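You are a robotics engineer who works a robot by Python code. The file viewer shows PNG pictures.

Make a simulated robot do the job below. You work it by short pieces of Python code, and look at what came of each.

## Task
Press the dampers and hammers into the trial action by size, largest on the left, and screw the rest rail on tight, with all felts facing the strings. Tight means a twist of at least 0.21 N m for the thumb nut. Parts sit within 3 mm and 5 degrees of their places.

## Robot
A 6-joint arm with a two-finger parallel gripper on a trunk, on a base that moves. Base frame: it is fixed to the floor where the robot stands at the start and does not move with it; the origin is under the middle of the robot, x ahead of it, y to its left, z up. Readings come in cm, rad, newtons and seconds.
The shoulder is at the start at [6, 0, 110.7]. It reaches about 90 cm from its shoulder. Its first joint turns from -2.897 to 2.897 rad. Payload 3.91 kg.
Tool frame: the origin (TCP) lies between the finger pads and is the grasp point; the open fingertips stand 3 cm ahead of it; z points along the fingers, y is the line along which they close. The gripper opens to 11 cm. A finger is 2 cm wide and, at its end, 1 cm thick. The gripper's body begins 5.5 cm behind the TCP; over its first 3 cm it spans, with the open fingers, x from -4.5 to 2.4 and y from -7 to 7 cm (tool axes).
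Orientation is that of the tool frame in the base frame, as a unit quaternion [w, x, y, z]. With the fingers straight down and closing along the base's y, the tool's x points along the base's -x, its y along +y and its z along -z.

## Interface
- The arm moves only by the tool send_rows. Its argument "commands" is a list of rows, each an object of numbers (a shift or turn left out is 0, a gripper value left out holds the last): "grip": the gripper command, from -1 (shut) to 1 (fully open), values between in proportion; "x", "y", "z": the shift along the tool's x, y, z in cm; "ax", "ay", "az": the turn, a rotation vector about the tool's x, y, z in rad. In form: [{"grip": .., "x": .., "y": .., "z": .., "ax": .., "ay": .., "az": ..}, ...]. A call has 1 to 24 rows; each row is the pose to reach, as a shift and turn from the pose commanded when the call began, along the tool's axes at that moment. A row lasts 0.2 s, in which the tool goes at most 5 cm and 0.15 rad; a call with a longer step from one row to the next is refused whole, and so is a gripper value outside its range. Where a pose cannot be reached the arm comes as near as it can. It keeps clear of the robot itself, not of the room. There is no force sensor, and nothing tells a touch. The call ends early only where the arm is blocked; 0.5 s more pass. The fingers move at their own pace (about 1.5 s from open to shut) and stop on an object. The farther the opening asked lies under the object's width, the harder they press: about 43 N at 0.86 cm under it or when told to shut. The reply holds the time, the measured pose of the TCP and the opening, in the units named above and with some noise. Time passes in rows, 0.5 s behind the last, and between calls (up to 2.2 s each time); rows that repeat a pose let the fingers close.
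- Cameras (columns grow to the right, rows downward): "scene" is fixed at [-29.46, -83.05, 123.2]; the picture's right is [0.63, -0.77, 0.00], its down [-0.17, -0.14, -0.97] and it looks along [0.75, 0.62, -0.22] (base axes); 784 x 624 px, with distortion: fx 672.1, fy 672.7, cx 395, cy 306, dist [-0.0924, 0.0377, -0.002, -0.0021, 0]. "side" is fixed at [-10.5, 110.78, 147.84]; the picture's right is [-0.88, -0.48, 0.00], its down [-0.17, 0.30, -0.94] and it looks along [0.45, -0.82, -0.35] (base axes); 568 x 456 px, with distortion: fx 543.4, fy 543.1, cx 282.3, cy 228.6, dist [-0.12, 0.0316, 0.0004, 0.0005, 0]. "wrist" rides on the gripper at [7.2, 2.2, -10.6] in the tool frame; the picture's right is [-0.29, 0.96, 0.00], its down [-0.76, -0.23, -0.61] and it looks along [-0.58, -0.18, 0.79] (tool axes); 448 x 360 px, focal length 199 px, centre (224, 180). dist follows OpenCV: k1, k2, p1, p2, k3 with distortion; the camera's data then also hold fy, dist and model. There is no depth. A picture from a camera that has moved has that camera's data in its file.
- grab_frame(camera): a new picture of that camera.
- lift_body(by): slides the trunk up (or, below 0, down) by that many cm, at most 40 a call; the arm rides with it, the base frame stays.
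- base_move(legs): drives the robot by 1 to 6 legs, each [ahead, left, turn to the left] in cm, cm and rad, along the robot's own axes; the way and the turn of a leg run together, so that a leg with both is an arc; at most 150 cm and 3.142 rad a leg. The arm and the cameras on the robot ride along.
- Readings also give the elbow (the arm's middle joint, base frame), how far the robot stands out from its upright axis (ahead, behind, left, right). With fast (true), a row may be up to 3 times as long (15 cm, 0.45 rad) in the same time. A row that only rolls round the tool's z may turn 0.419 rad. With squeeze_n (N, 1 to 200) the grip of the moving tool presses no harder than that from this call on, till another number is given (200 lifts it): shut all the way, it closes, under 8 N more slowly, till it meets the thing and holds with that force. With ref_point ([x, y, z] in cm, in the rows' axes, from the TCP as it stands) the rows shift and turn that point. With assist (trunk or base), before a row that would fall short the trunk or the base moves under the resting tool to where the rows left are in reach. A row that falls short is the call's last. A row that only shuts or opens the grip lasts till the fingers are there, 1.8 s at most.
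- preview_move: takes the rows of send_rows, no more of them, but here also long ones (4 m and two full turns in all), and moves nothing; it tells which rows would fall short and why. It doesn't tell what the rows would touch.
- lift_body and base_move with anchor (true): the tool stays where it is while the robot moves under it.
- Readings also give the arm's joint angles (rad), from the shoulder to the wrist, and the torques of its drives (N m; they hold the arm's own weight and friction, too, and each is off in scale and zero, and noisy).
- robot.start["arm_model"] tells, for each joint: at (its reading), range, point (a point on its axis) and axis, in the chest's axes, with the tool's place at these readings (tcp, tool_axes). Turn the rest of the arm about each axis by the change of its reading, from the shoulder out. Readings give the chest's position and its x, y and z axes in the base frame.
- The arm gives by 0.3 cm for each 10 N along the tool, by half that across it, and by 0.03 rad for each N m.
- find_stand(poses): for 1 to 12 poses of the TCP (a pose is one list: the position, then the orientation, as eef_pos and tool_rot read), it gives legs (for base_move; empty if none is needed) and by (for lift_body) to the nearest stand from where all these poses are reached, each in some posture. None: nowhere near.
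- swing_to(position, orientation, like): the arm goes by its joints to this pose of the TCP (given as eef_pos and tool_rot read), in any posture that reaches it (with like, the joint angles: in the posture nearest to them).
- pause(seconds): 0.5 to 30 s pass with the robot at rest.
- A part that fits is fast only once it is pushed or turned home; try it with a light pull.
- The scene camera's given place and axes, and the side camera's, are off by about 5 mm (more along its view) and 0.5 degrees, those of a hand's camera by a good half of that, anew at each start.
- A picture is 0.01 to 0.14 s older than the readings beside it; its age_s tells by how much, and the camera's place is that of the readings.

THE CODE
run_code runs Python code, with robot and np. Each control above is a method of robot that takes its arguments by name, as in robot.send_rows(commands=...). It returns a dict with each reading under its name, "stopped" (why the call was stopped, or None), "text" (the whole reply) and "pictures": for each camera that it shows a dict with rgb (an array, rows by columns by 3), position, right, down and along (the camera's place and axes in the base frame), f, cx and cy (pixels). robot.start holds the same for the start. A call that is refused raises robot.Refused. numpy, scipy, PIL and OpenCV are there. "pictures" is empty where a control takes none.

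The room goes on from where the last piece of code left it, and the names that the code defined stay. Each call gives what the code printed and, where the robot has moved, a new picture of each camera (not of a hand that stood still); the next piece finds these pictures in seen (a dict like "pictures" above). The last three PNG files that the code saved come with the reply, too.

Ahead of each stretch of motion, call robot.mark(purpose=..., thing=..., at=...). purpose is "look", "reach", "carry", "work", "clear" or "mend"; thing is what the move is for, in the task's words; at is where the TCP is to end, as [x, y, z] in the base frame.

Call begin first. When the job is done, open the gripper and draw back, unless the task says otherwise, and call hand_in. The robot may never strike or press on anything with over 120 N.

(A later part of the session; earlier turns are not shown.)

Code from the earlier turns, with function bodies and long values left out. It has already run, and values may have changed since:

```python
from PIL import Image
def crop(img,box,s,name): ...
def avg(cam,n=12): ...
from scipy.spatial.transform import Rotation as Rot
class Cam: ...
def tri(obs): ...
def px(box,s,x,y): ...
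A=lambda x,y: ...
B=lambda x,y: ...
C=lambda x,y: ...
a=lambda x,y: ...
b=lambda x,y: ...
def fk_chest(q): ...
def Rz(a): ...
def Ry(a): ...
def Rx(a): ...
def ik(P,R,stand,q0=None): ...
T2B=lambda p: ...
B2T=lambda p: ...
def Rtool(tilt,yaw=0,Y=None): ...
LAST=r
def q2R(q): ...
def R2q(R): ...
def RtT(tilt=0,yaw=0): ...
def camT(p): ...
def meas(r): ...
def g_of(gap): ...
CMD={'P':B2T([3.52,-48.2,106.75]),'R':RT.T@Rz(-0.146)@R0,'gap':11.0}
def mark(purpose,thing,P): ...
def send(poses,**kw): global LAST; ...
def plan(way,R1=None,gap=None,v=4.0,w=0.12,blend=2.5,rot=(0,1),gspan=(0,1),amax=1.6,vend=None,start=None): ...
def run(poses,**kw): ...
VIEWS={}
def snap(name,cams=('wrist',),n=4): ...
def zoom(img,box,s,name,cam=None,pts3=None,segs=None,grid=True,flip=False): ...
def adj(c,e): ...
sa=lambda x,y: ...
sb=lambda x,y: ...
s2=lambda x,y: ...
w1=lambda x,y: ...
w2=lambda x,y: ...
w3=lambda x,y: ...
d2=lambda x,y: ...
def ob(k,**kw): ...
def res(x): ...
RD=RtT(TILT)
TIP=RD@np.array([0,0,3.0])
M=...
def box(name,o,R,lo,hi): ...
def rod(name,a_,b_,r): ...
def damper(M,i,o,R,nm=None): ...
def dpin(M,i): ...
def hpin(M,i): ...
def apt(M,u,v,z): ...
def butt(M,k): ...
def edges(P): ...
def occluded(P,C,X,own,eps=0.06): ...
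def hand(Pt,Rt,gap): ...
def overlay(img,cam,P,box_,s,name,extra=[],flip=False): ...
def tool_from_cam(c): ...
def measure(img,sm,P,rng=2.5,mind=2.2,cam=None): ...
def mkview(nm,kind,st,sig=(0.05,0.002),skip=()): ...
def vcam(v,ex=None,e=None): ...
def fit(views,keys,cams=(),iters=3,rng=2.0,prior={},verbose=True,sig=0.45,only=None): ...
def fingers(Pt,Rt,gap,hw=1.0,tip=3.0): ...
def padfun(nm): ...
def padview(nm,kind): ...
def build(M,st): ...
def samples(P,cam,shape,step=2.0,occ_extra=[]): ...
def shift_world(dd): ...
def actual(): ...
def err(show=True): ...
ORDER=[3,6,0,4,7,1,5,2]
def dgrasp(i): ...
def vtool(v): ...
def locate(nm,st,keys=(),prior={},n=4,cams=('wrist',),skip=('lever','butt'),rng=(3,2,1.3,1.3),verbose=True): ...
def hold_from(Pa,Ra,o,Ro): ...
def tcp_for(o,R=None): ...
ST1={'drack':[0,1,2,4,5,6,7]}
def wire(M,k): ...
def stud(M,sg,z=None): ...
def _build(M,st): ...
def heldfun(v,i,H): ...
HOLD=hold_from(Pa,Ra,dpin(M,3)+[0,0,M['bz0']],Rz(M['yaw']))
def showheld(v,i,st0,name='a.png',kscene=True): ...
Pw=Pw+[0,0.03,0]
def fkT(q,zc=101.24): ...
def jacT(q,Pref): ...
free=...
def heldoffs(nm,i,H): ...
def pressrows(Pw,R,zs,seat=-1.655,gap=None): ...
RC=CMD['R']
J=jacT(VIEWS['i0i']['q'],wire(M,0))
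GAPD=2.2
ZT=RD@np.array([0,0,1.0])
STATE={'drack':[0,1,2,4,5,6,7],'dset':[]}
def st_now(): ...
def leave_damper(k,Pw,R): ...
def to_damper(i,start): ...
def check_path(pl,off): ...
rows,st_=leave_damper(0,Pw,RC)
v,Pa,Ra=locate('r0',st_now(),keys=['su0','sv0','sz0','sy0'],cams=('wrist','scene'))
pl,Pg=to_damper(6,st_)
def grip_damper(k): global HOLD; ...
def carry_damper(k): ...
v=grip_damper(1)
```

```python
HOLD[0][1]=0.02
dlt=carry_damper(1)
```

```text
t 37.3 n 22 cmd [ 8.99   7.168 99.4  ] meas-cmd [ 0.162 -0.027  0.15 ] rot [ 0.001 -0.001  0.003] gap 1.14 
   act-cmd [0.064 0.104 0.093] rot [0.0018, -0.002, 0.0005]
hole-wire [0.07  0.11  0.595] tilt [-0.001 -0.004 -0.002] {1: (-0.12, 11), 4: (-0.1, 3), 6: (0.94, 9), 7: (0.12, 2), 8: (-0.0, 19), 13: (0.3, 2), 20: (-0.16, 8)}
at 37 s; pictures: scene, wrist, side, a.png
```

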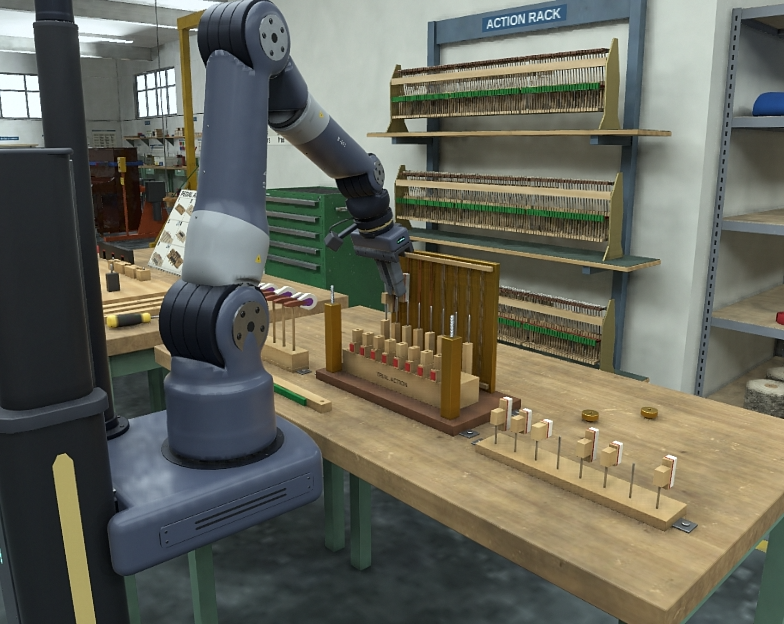

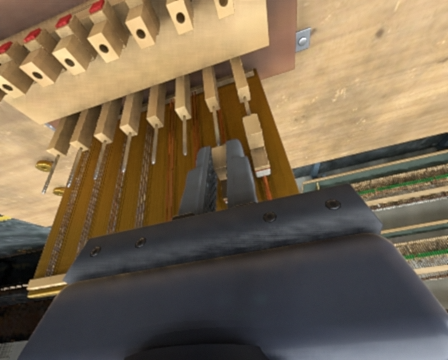

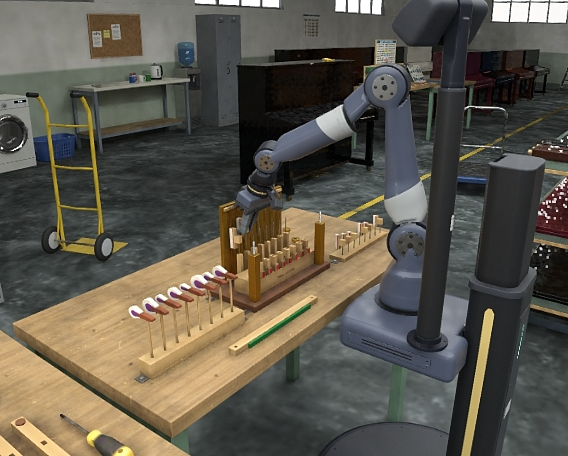

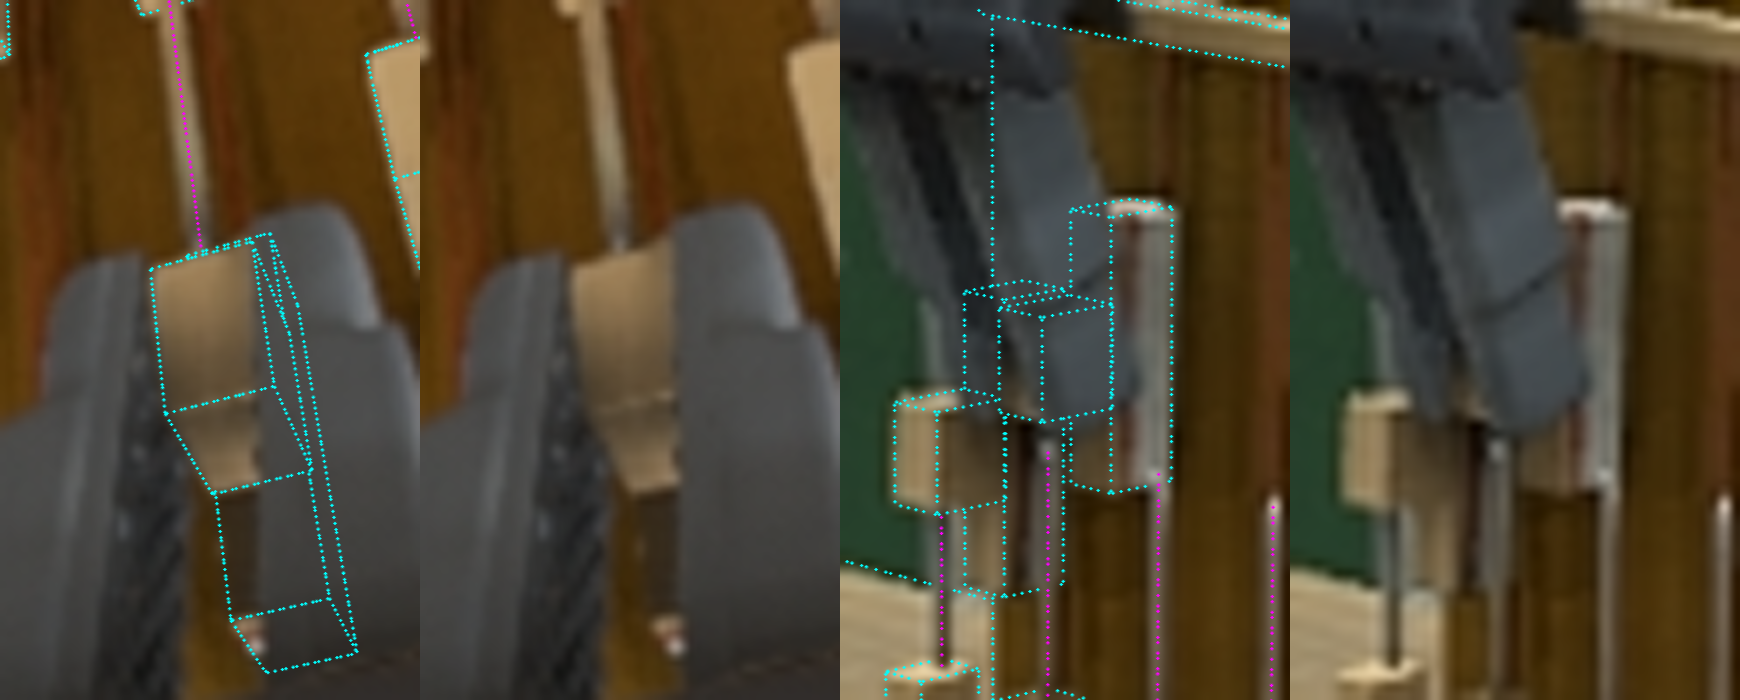

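```python
def insert_damper(k,dlt):
    global Pw,RC
    i=ORDER[k]; W=wire(M,k); e=VIEWS[f'h{k}']['err'][0]
    Pw=CMD['P']-dlt+0.4*(e-[0.02,0.03,0.05])*[1,1,0]; RC=CMD['R']
    mark('work',f'damper {k+1} by size',Pw+[0,0,-1.65])
    r=send([(Pw+[0,0,z],RC,None) for z in (0.38,0.1,-0.3,-0.75)])
    v,Pa,Ra=locate(f'i{k}',st_now(),skip=(f'wire{k}',)); d_=Pa+Ra@HOLD[0]-W; print('entry',d_,heldoffs(f'i{k}',i,HOLD))
    if d_[2]>-0.55: print('NOT IN'); showheld(v,i,st_now(),kscene=False); return False
    r=send(pressrows(Pw,RC,(-1.3,-1.85,-2.35,-2.7)))
    v,Pa,Ra=locate(f'p{k}',st_now(),skip=(f'wire{k}',),cams=('wrist','scene')); d_=Pa+Ra@HOLD[0]-W; print('pressed',d_,heldoffs(f'p{k}',i,HOLD),LAST['joint torques'])
    showheld(v,i,st_now())
    return d_[2]<-1.58
print(insert_damper(1,dlt))
```

```text
t 38.4 n 4 cmd [ 8.937  7.088 98.055] meas-cmd [0.155 0.115 0.175] rot [ 0.001 -0.003  0.003] gap 1.14 
   act-cmd [0.039 0.097 0.08 ] rot [0.0014, -0.0044, 0.0008]
entry [-0.001  0.021 -0.761] {1: (-0.21, 11), 4: (-0.06, 3), 6: (0.99, 9), 7: (0.12, 2), 8: (-0.04, 19), 13: (0.38, 2), 20: (0.95, 9)}
t 39.5 n 4 cmd [ 9.042  7.088 96.105] meas-cmd [-0.119  0.101  1.105] rot [ 0.001 -0.022 -0.001] gap 1.14 
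   act-cmd [-0.048  0.072  1.146] rot [0.003, -0.0238, 0.0004]
pressed [ 0.037  0.001 -1.639] {1: (-0.12, 11), 4: (-0.06, 3), 6: (-0.16, 9), 7: (0.05, 2), 8: (0.26, 17), 13: (0.36, 2), 20: (0.53, 16)} [1.16, 0.38, -0.79, 0.72, 0.44, 1.42, 0.12]
True
at 40 s; pictures: scene, wrist, side, a.png
```

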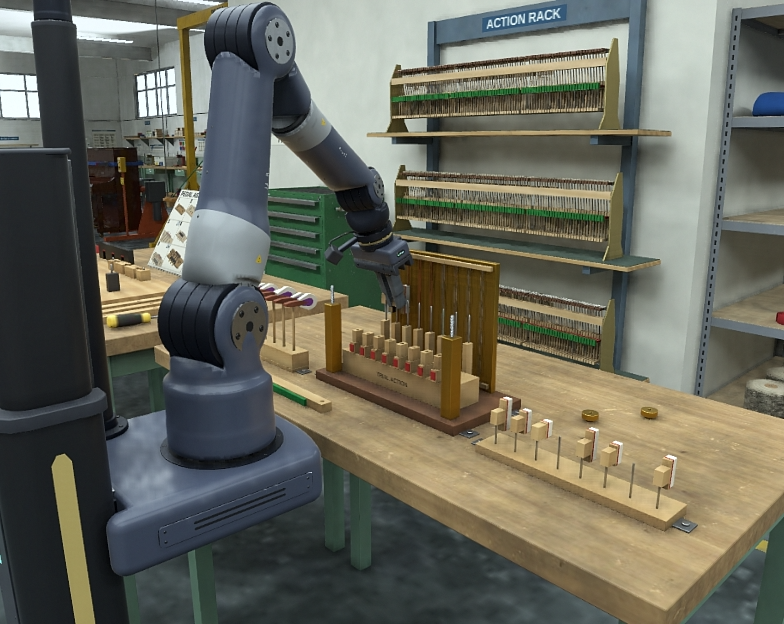

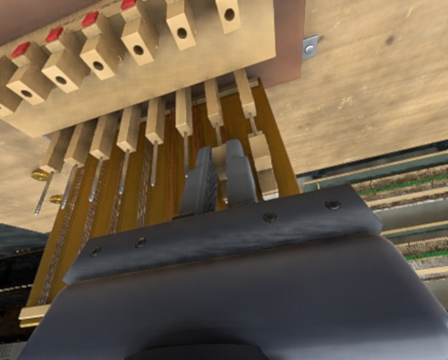

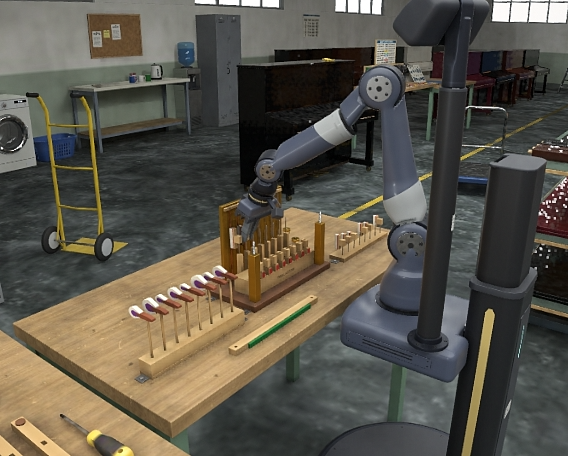

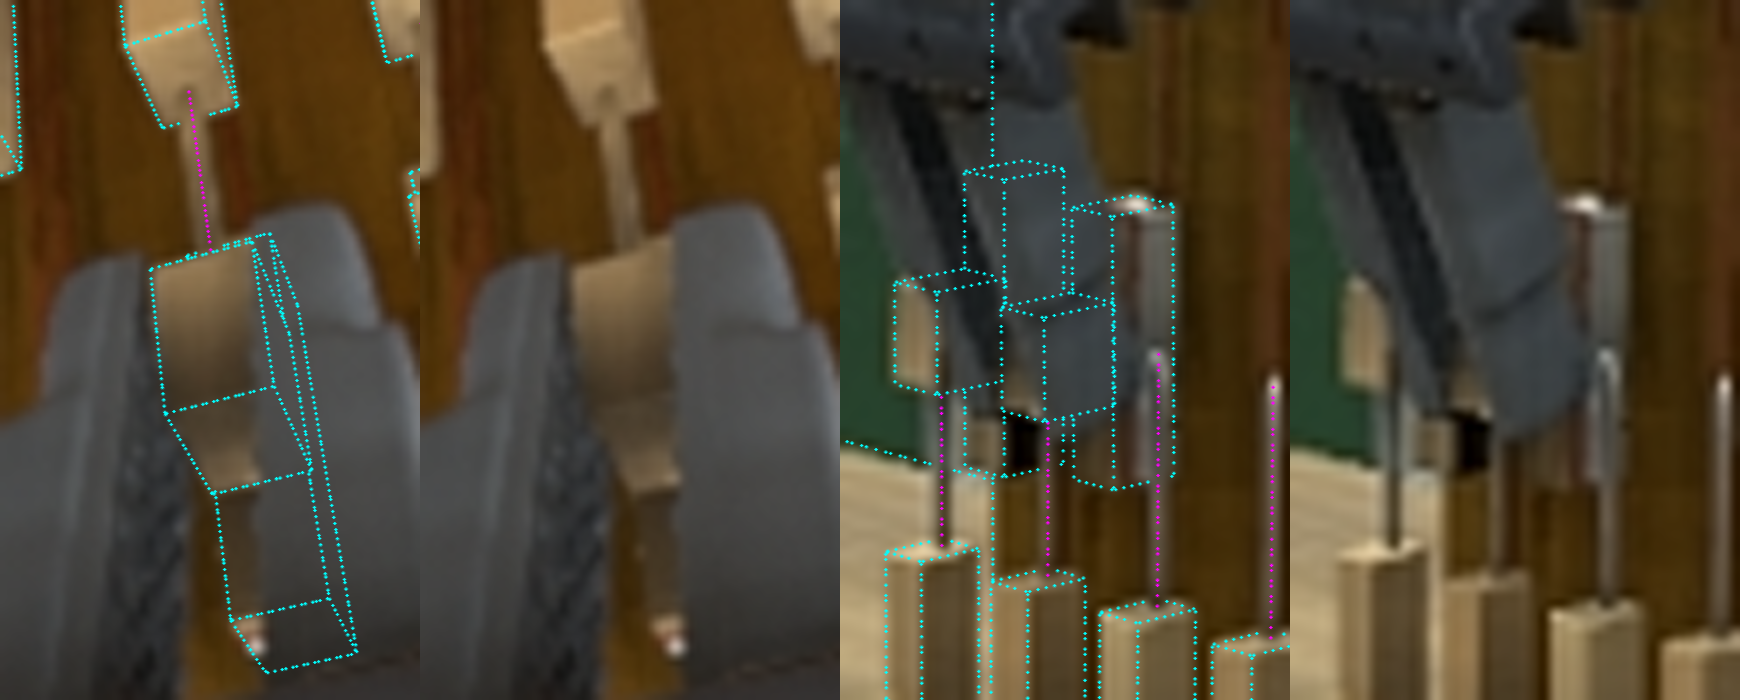

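```python
def release_damper(k):
    rows,st_=leave_damper(k,Pw,RC); mark('clear',f'damper {k+1} by size',st_[0]); r=send(rows)
    STATE['dset'].append(k); M[f'sz{k}']=94.36
    return st_
def fetch_damper(k,st_):
    pl,Pg=to_damper(ORDER[k],st_); mark('reach',f'damper {k+1} by size',Pg); r=run(pl)
    assert not r['stopped']
    v=grip_damper(k); HOLD[0][1]=0.02
    return carry_damper(k)
st_=release_damper(1)
dlt=fetch_damper(2,st_)
```

```text
t 40.4 n 3 cmd [ 8.937  7.088 97.025] meas-cmd [0.055 0.04  0.055] rot [ 0.002 -0.001  0.001] gap 2.25 
t 44.8 n 18 cmd [ -1.88  -26.175  87.347] meas-cmd [0.096 0.051 0.253] rot [0.003 0.001 0.001] gap 2.25 
   act-cmd [0.108 0.049 0.14 ] rot [0.0016, -0.0006, -0.0006]
to centre [-0.108 -0.049 -0.06 ]
t 45.6 n 1 cmd [ -1.88  -26.175  87.347] meas-cmd [0.051 0.014 0.223] rot [0.002 0.001 0.001] gap 1.15 
   act-cmd [0.068 0.013 0.106] rot [-0.0001, -0.0, -0.0015]
hold [ 0.435 -0.012  2.96 ] {1: (-0.58, 1), 4: (-0.11, 14), 6: (-0.32, 13), 7: (0.01, 3), 13: (-1.04, 4), 18: (-0.04, 1), 20: (-0.52, 14)}
t 50.2 n 17 cmd [ 9.185  4.168 99.407] meas-cmd [-0.004 -0.055  0.173] rot [0.003 0.001 0.001] gap 1.15 
   act-cmd [ 0.006 -0.044  0.115] rot [0.002, -0.0003, 0.0003]
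hole-wire [ 0.006 -0.038  0.615] tilt [ 0.002 -0.     0.002] {1: (-0.41, 11), 4: (-0.0, 13), 6: (1.06, 10), 7: (0.14, 2), 8: (0.02, 19), 13: (0.2, 3), 20: (0.15, 12)}
at 50 s; pictures: scene, wrist, side, a.png
```

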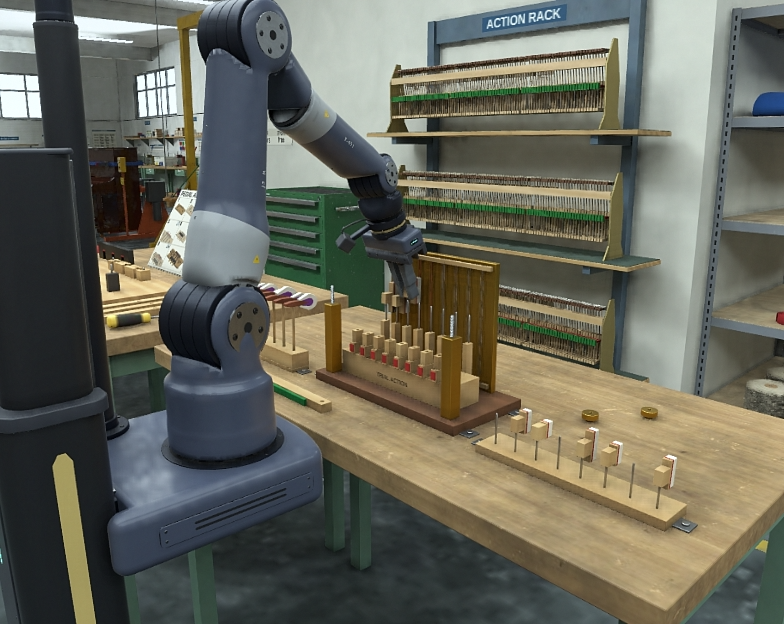

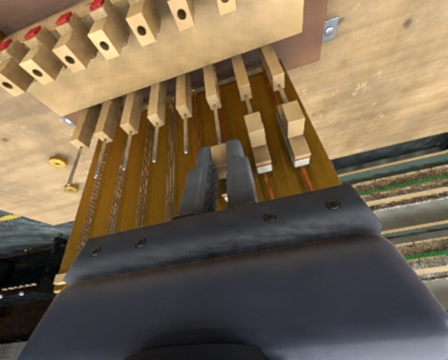

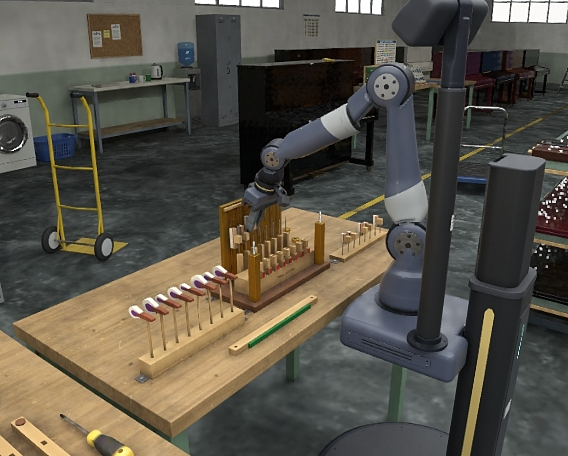

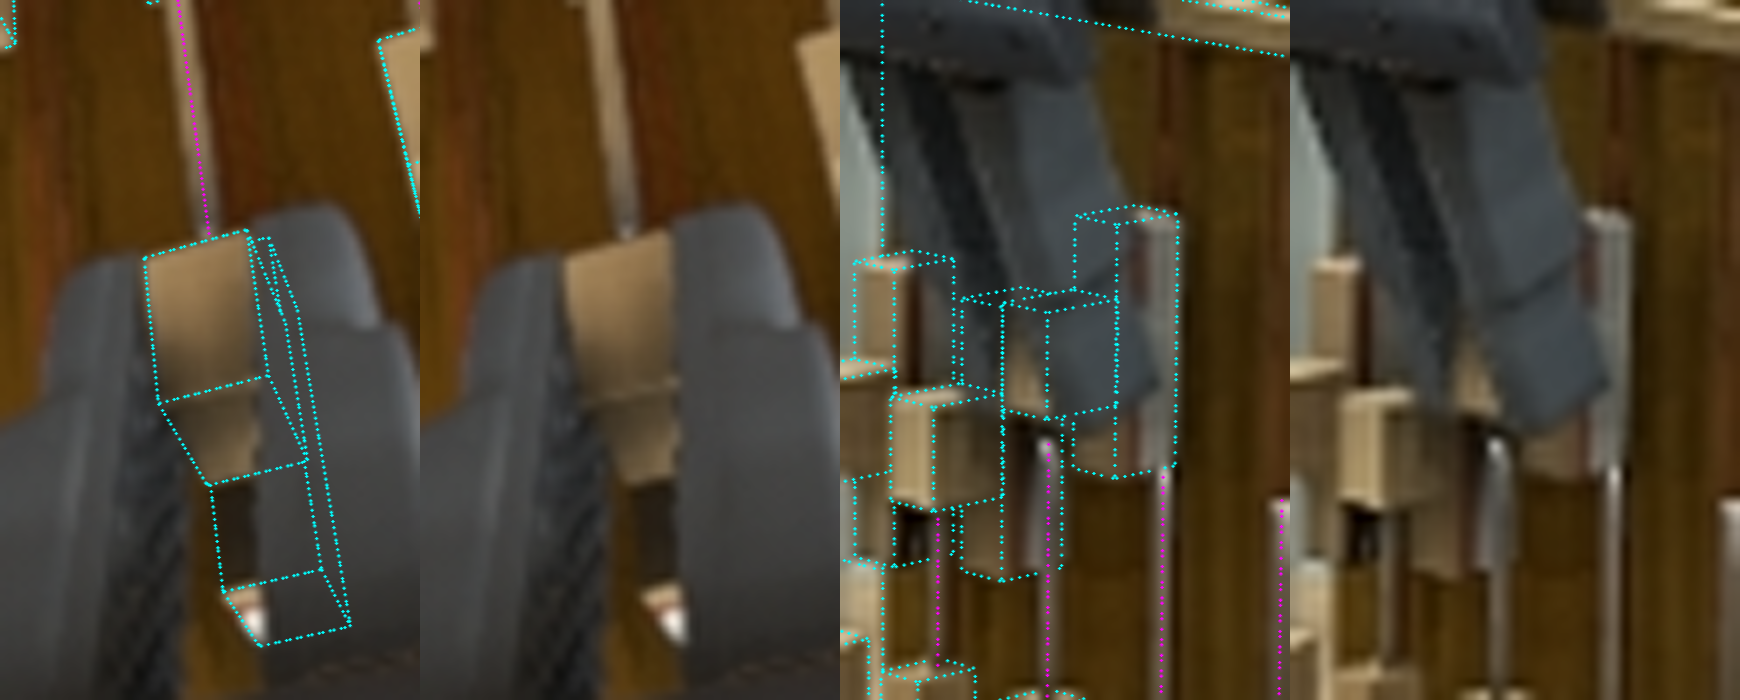

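```python
ok=insert_damper(2,dlt); print(ok)
if ok:
    st_=release_damper(2); dlt=fetch_damper(3,st_)
```

```text
t 51.2 n 4 cmd [ 9.173  4.177 98.042] meas-cmd [0.095 0.03  0.188] rot [0.002 0.001 0.001] gap 1.15 
   act-cmd [0.011 0.012 0.083] rot [0.0017, 0.0002, 0.0]
entry [-0.001  0.026 -0.783] {1: (-0.15, 12), 4: (0.05, 13), 6: (1.17, 10), 7: (0.08, 2), 8: (-0.1, 19), 13: (-0.13, 3), 20: (0.54, 12)}
t 52.2 n 4 cmd [ 9.278  4.177 96.092] meas-cmd [-0.106 -0.065  1.108] rot [ 0.002 -0.02   0.001] gap 1.15 
   act-cmd [-0.113 -0.008  1.181] rot [0.0009, -0.0236, 0.001]
pressed [ 0.011  0.004 -1.626] {1: (-0.31, 11), 4: (0.08, 13), 6: (1.11, 5), 7: (-0.01, 2), 8: (-0.08, 19), 13: (0.21, 3), 20: (0.28, 12)} [0.52, -1.34, -0.75, -1.04, 0.07, 0.6, 0.17]
True
t 53.5 n 3 cmd [ 9.173  4.177 97.012] meas-cmd [ 0.118 -0.128  0.008] rot [-0.001 -0.001  0.002] gap 2.27 
t 58.3 n 20 cmd [ -1.909 -40.596  87.347] meas-cmd [ 0.108 -0.114  0.053] rot [-0.    -0.001  0.001] gap 2.27 
   act-cmd [-0.028  0.001  0.021] rot [-0.0001, -0.0022, 0.0012]
to centre [ 0.028 -0.001  0.059]
t 58.9 n 1 cmd [ -1.909 -40.596  87.347] meas-cmd [ 0.034 -0.095  0.023] rot [-0.001  0.001  0.002] gap 1.17 
   act-cmd [-0.014 -0.027  0.078] rot [-0.0005, -0.0029, 0.0006]
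hold [0.357 0.028 2.964] {1: (0.16, 11), 4: (-0.07, 12), 6: (0.58, 7), 7: (0.04, 2), 8: (0.15, 19), 13: (0.48, 3), 18: (-0.08, 1), 20: (0.15, 10)}
t 63.5 n 18 cmd [ 9.107  1.169 99.382] meas-cmd [ 0.044 -0.092  0.048] rot [0.001 0.001 0.003] gap 1.16 
   act-cmd [ 0.064 -0.068  0.123] rot [-0.0002, -0.0025, 0.0022]
hole-wire [ 0.071 -0.067  0.625] tilt [0.    0.001 0.002] {1: (0.12, 11), 4: (-0.15, 13), 6: (0.51, 6), 7: (0.01, 2), 8: (-0.05, 19), 13: (0.35, 3), 18: (0.01, 1), 20: (0.71, 8)}
at 64 s; pictures: scene, wrist, side, a.png
```

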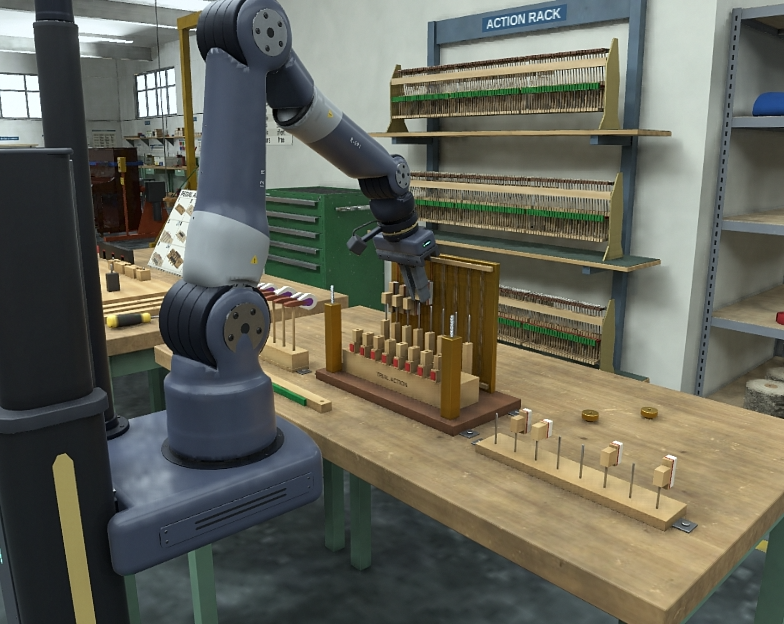

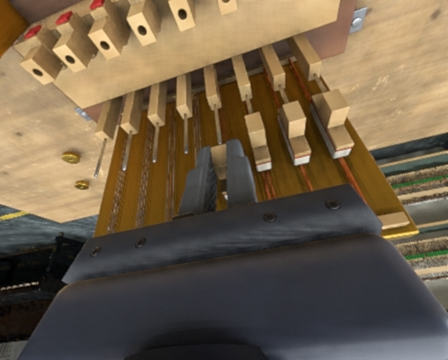

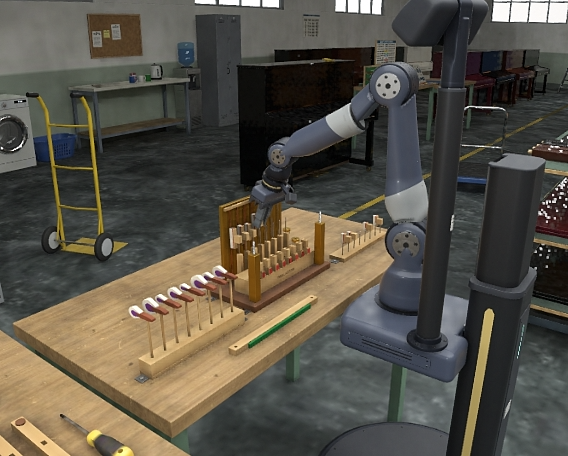

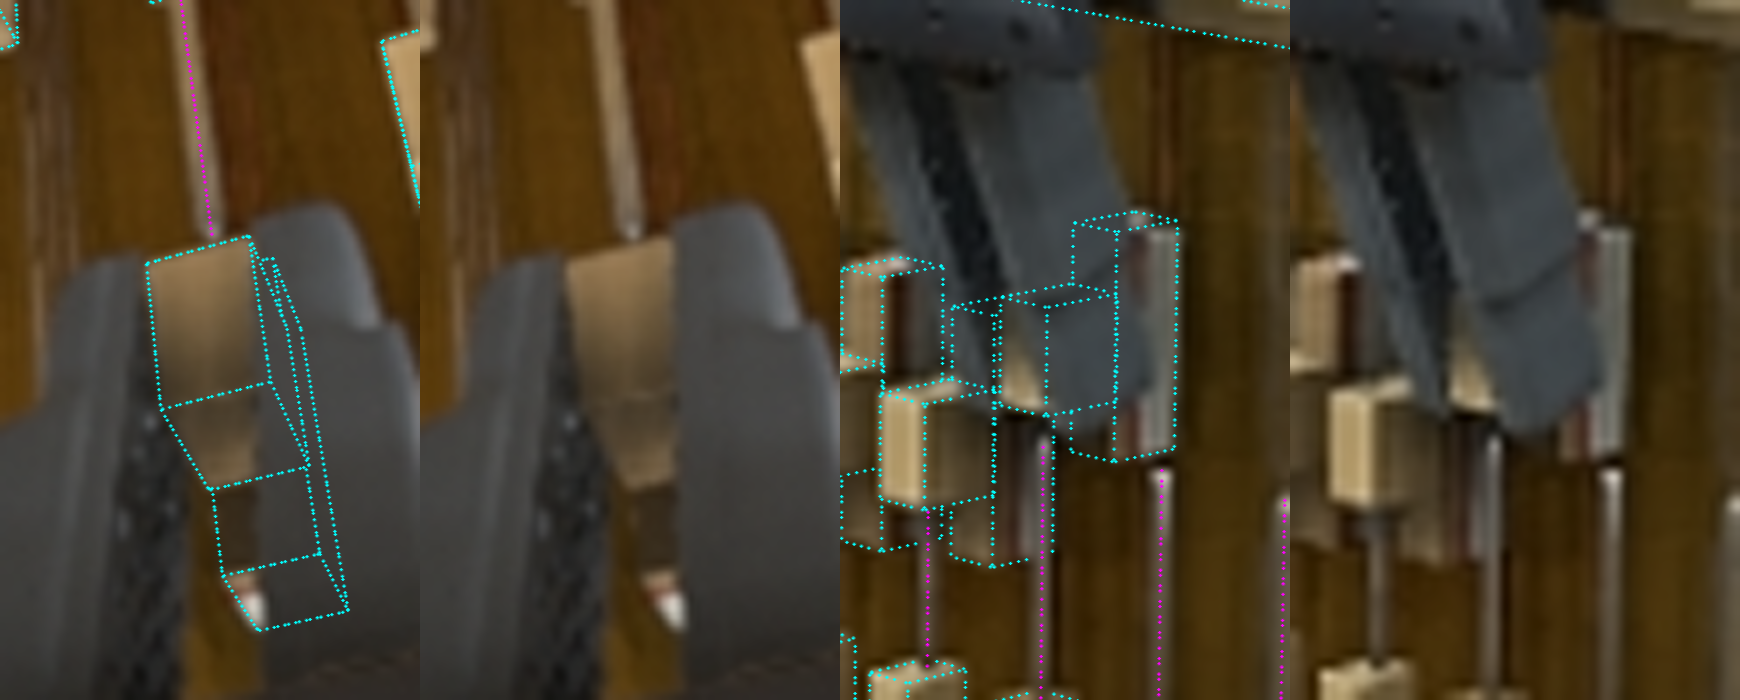

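```python
ok=insert_damper(3,dlt); print(ok)
if ok:
    st_=release_damper(3); dlt=fetch_damper(4,st_)
```

```text
t 64.8 n 4 cmd [ 9.053  1.197 98.007] meas-cmd [0.169 0.083 0.143] rot [0.001 0.001 0.003] gap 1.16 
   act-cmd [0.054 0.012 0.116] rot [-0.0011, -0.003, 0.0019]
entry [ 0.01   0.038 -0.757] {1: (-0.28, 11), 4: (-0.18, 13), 6: (-0.45, 6), 7: (0.0, 2), 8: (-0.03, 19), 13: (0.44, 3), 18: (0.0, 1), 20: (0.36, 4)}
t 66.0 n 4 cmd [ 9.158  1.197 96.057] meas-cmd [0.063 0.022 1.253] rot [-0.002 -0.022  0.   ] gap 1.16 
   act-cmd [-0.054 -0.022  1.185] rot [-0.0023, -0.0256, 0.0001]
pressed [ 0.035 -0.    -1.63 ] {1: (-0.17, 11), 4: (-0.22, 13), 6: (0.55, 8), 7: (-0.06, 2), 8: (0.01, 19), 13: (0.35, 3), 18: (-0.08, 1), 20: (0.66, 8)} [0.45, -0.65, -0.55, 2.01, 0.25, 1.52, 0.17]
True
t 66.8 n 3 cmd [ 9.053  1.197 96.977] meas-cmd [-0.017 -0.167  0.003] rot [-0.003 -0.002  0.002] gap 2.28 
t 72.4 n 22 cmd [ -1.931 -51.412  87.347] meas-cmd [ 0.114 -0.024  0.103] rot [-0.     0.001 -0.001] gap 2.28 
   act-cmd [0.007 0.053 0.12 ] rot [-0.0012, -0.0012, -0.0012]
to centre [-0.007 -0.053 -0.04 ]
t 73.4 n 2 cmd [ -1.931 -51.464  87.347] meas-cmd [0.148 0.003 0.213] rot [ 0.    -0.001 -0.001] gap 1.14 
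   act-cmd [-0.005  0.049  0.104] rot [-0.001, -0.0005, -0.0014]
hold [0.368 0.008 2.986] {1: (-0.06, 12), 4: (0.09, 13), 6: (-0.36, 10), 7: (0.05, 2), 8: (-0.06, 19), 13: (0.2, 4), 18: (0.12, 1), 20: (-0.28, 7)}
t 78.4 n 20 cmd [ 9.104 -1.831 99.406] meas-cmd [-0.01  -0.152  0.084] rot [-0.    -0.001  0.001] gap 1.14 
   act-cmd [ 0.012 -0.004  0.026] rot [-0.0012, -0.0007, 0.0]
hole-wire [ 0.014 -0.008  0.527] tilt [-0.    -0.     0.001] {1: (-0.16, 12), 4: (-0.15, 13), 6: (-0.14, 10), 7: (0.04, 2), 8: (-0.14, 19), 13: (0.37, 4), 18: (0.1, 1), 20: (0.42, 6)}
at 78 s; pictures: scene, wrist, side, a.png
```

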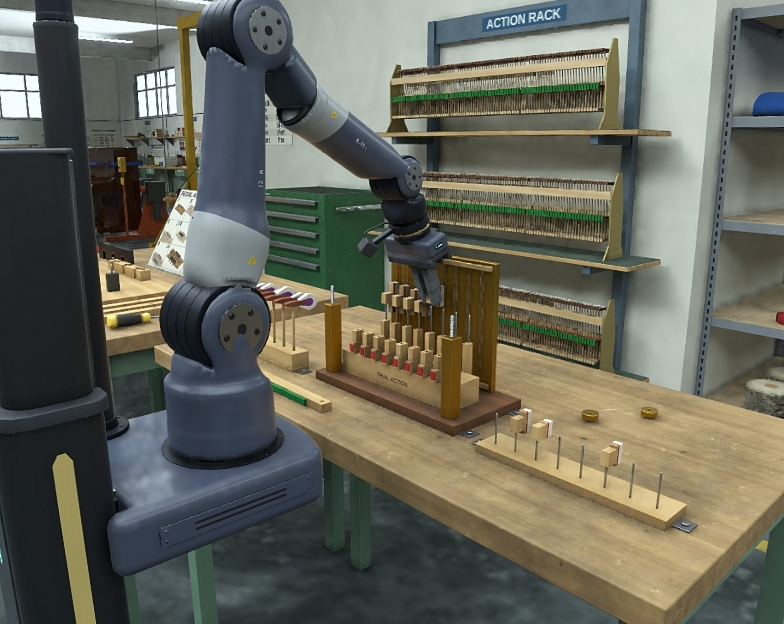

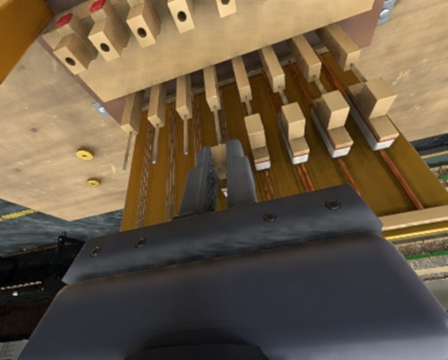

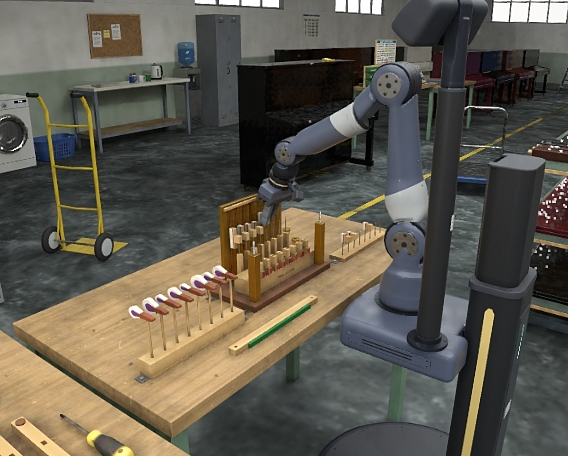

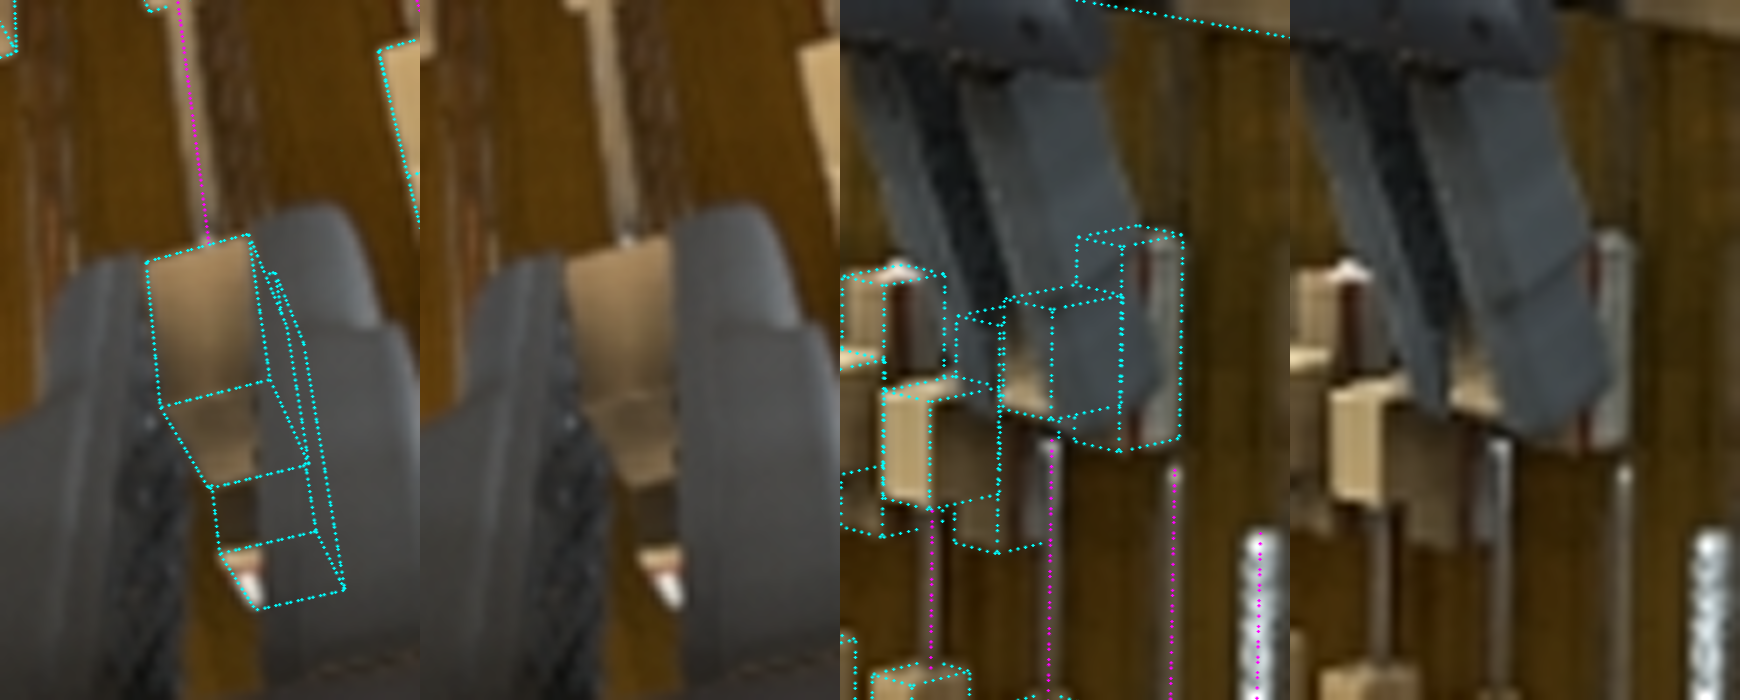

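```python
ok=insert_damper(4,dlt); print(ok)
if ok:
    st_=release_damper(4); dlt=fetch_damper(5,st_)
```

```text
t 79.5 n 4 cmd [ 9.086 -1.837 98.129] meas-cmd [ 0.042 -0.04   0.011] rot [-0.    -0.001  0.001] gap 1.14 
   act-cmd [ 0.025 -0.009  0.026] rot [-0.0016, -0.0017, -0.0003]
entry [ 0.013 -0.02  -0.75 ] {1: (-0.1, 12), 4: (-0.08, 13), 6: (-0.16, 10), 7: (0.06, 2), 8: (-0.08, 18), 13: (0.38, 4), 18: (0.14, 1), 20: (0.86, 7)}
t 80.5 n 4 cmd [ 9.191 -1.837 96.179] meas-cmd [-0.033 -0.107  1.151] rot [ 0.    -0.024  0.001] gap 1.14 
   act-cmd [-0.083  0.005  1.08 ] rot [-0.0002, -0.0242, 0.0002]
pressed [ 0.038 -0.001 -1.637] {1: (-0.11, 12), 4: (-0.09, 13), 6: (1.1, 10), 7: (0.12, 2), 8: (-0.15, 19), 13: (0.35, 4), 18: (0.07, 1), 20: (-0.66, 4)} [0.81, -0.94, -0.57, 0.18, -0.14, 1.46, 0.17]
True
t 81.4 n 3 cmd [ 9.086 -1.837 97.099] meas-cmd [-0.019  0.032  0.101] rot [-0.002  0.    -0.002] gap 2.27 
t 85.0 n 16 cmd [ -1.887 -29.781  87.347] meas-cmd [-0.029 -0.001  0.153] rot [-0.     0.001 -0.001] gap 2.27 
   act-cmd [-0.051 -0.004  0.127] rot [-0.0013, 0.0022, -0.0009]
to centre [ 0.051  0.004 -0.047]
t 85.7 n 1 cmd [ -1.887 -29.781  87.347] meas-cmd [-0.134 -0.037  0.233] rot [-0.     0.001 -0.001] gap 1.14 
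   act-cmd [-0.088  0.021  0.198] rot [-0.0012, 0.0023, -0.0007]
hold [ 0.317 -0.017  3.104] {4: (0.07, 14), 6: (0.09, 12), 7: (0.09, 2), 13: (-0.62, 5), 18: (-0.21, 2), 20: (-0.63, 4)}
t 89.0 n 15 cmd [ 9.008 -4.831 99.497] meas-cmd [0.087 0.008 0.103] rot [-0.002  0.002 -0.002] gap 1.14 
   act-cmd [0.086 0.009 0.123] rot [-0.0006, 0.0045, 0.0003]
hole-wire [0.072 0.007 0.619] tilt [0.001 0.002 0.001] {1: (-0.28, 11), 4: (-0.08, 12), 6: (-0.2, 7), 7: (-0.03, 2), 8: (-0.13, 19), 13: (0.08, 4), 18: (0.03, 1), 20: (0.26, 4)}
at 89 s; pictures: scene, wrist, side, a.png
```

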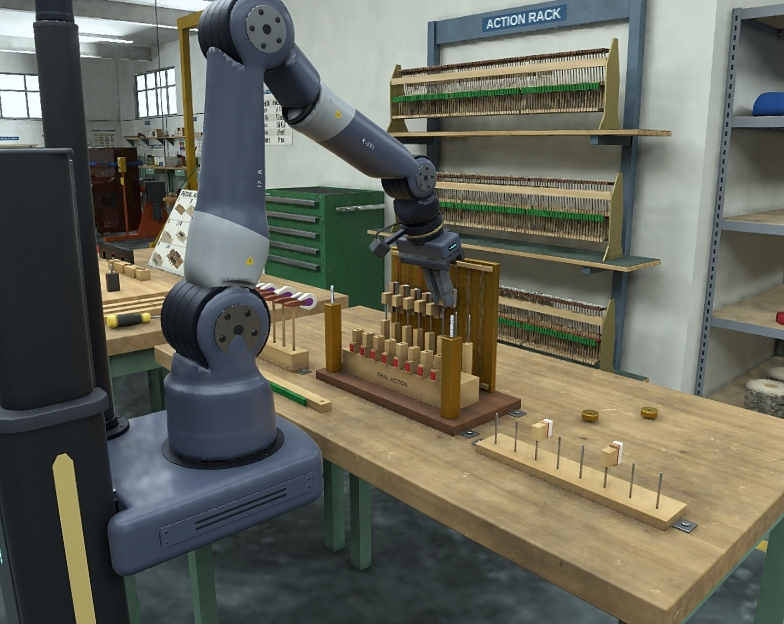

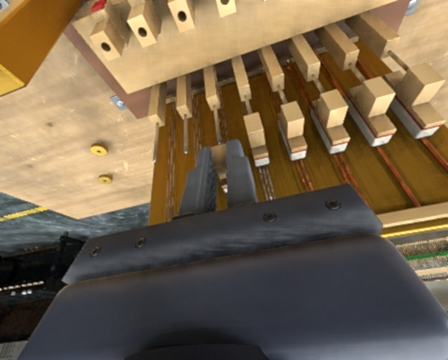

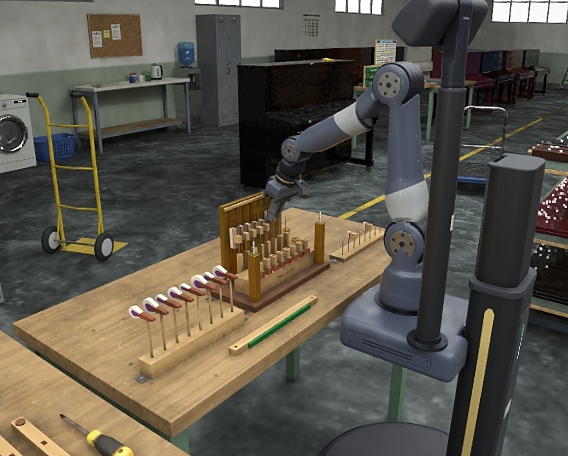

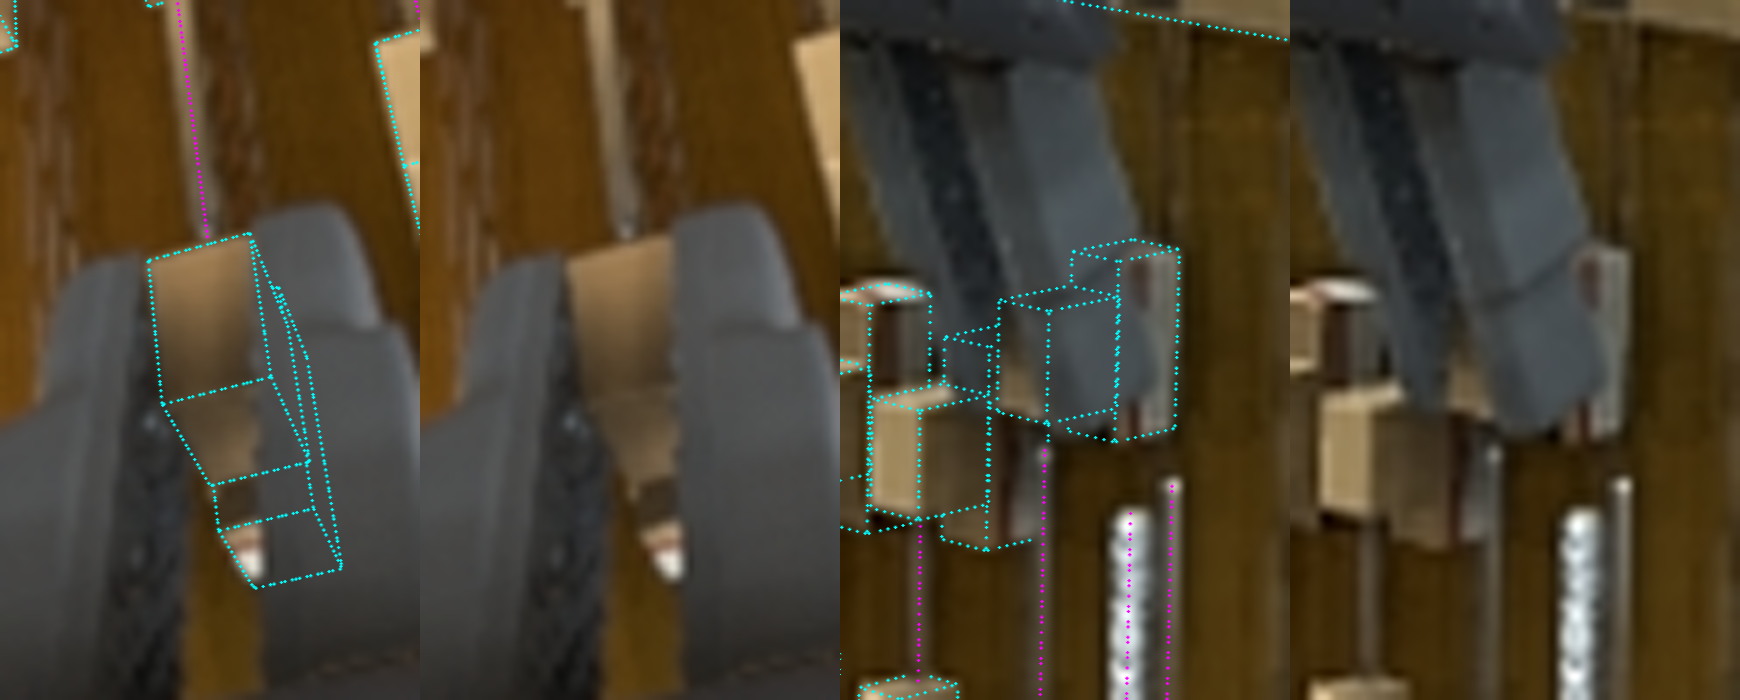

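```python
ok=insert_damper(5,dlt); print(ok)
if ok:
    st_=release_damper(5); dlt=fetch_damper(6,st_)
```

```text
t 90.1 n 4 cmd [ 8.962 -4.847 98.128] meas-cmd [0.015 0.067 0.092] rot [-0.     0.001 -0.001] gap 1.14 
   act-cmd [ 0.061 -0.004  0.089] rot [0.0, 0.0019, 0.0007]
entry [ 0.01  -0.019 -0.782] {1: (-0.2, 11), 4: (-0.12, 12), 7: (0.08, 2), 8: (0.19, 19), 13: (0.06, 4), 18: (0.09, 1), 20: (0.28, 4)}
t 91.2 n 4 cmd [ 9.067 -4.847 96.178] meas-cmd [-0.031  0.015  1.252] rot [ 0.    -0.024  0.002] gap 1.14 
   act-cmd [-0.05   0.009  1.167] rot [0.001, -0.0236, 0.001]
pressed [ 0.042 -0.003 -1.642] {1: (-0.3, 11), 4: (-0.13, 12), 6: (-0.16, 7), 7: (0.07, 2), 8: (0.06, 19), 13: (0.1, 4), 18: (0.04, 1), 20: (0.07, 3)} [1.33, -0.11, -0.73, 2.68, -0.59, 1.96, 0.18]
True
t 92.1 n 3 cmd [ 8.962 -4.847 97.098] meas-cmd [-0.162 -0.101  0.002] rot [-0.    -0.003  0.001] gap 2.24 
t 96.9 n 19 cmd [ -1.916 -44.201  87.347] meas-cmd [ 0.073 -0.224  0.253] rot [-0.    -0.001  0.001] gap 2.24 
   act-cmd [ 0.036 -0.107  0.108] rot [-0.0008, -0.0035, -0.0001]
to centre [-0.036  0.107 -0.028]
t 97.6 n 2 cmd [ -1.916 -44.094  87.347] meas-cmd [-0.025 -0.144  0.003] rot [-0.    -0.001  0.001] gap 1.16 
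   act-cmd [ 0.003 -0.081  0.06 ] rot [-0.0012, -0.0035, -0.0004]
hold [ 0.368 -0.022  2.941] {4: (-0.13, 14), 6: (-0.53, 10), 7: (0.07, 4), 13: (-0.13, 6), 18: (0.15, 2), 20: (-0.34, 2)}
t 102.0 n 17 cmd [ 9.111 -7.831 99.364] meas-cmd [0.013 0.111 0.086] rot [-0.    -0.001  0.001] gap 1.15 
   act-cmd [-0.032  0.093  0.177] rot [-0.0002, -0.0003, 0.0017]
hole-wire [-0.031  0.094  0.677] tilt [0.001 0.003 0.002] {1: (0.06, 11), 4: (-0.24, 13), 6: (0.43, 10), 7: (0.02, 3), 8: (0.06, 19), 13: (0.44, 5), 18: (-0.09, 2)}
at 102 s; pictures: scene, wrist, side, a.png
```

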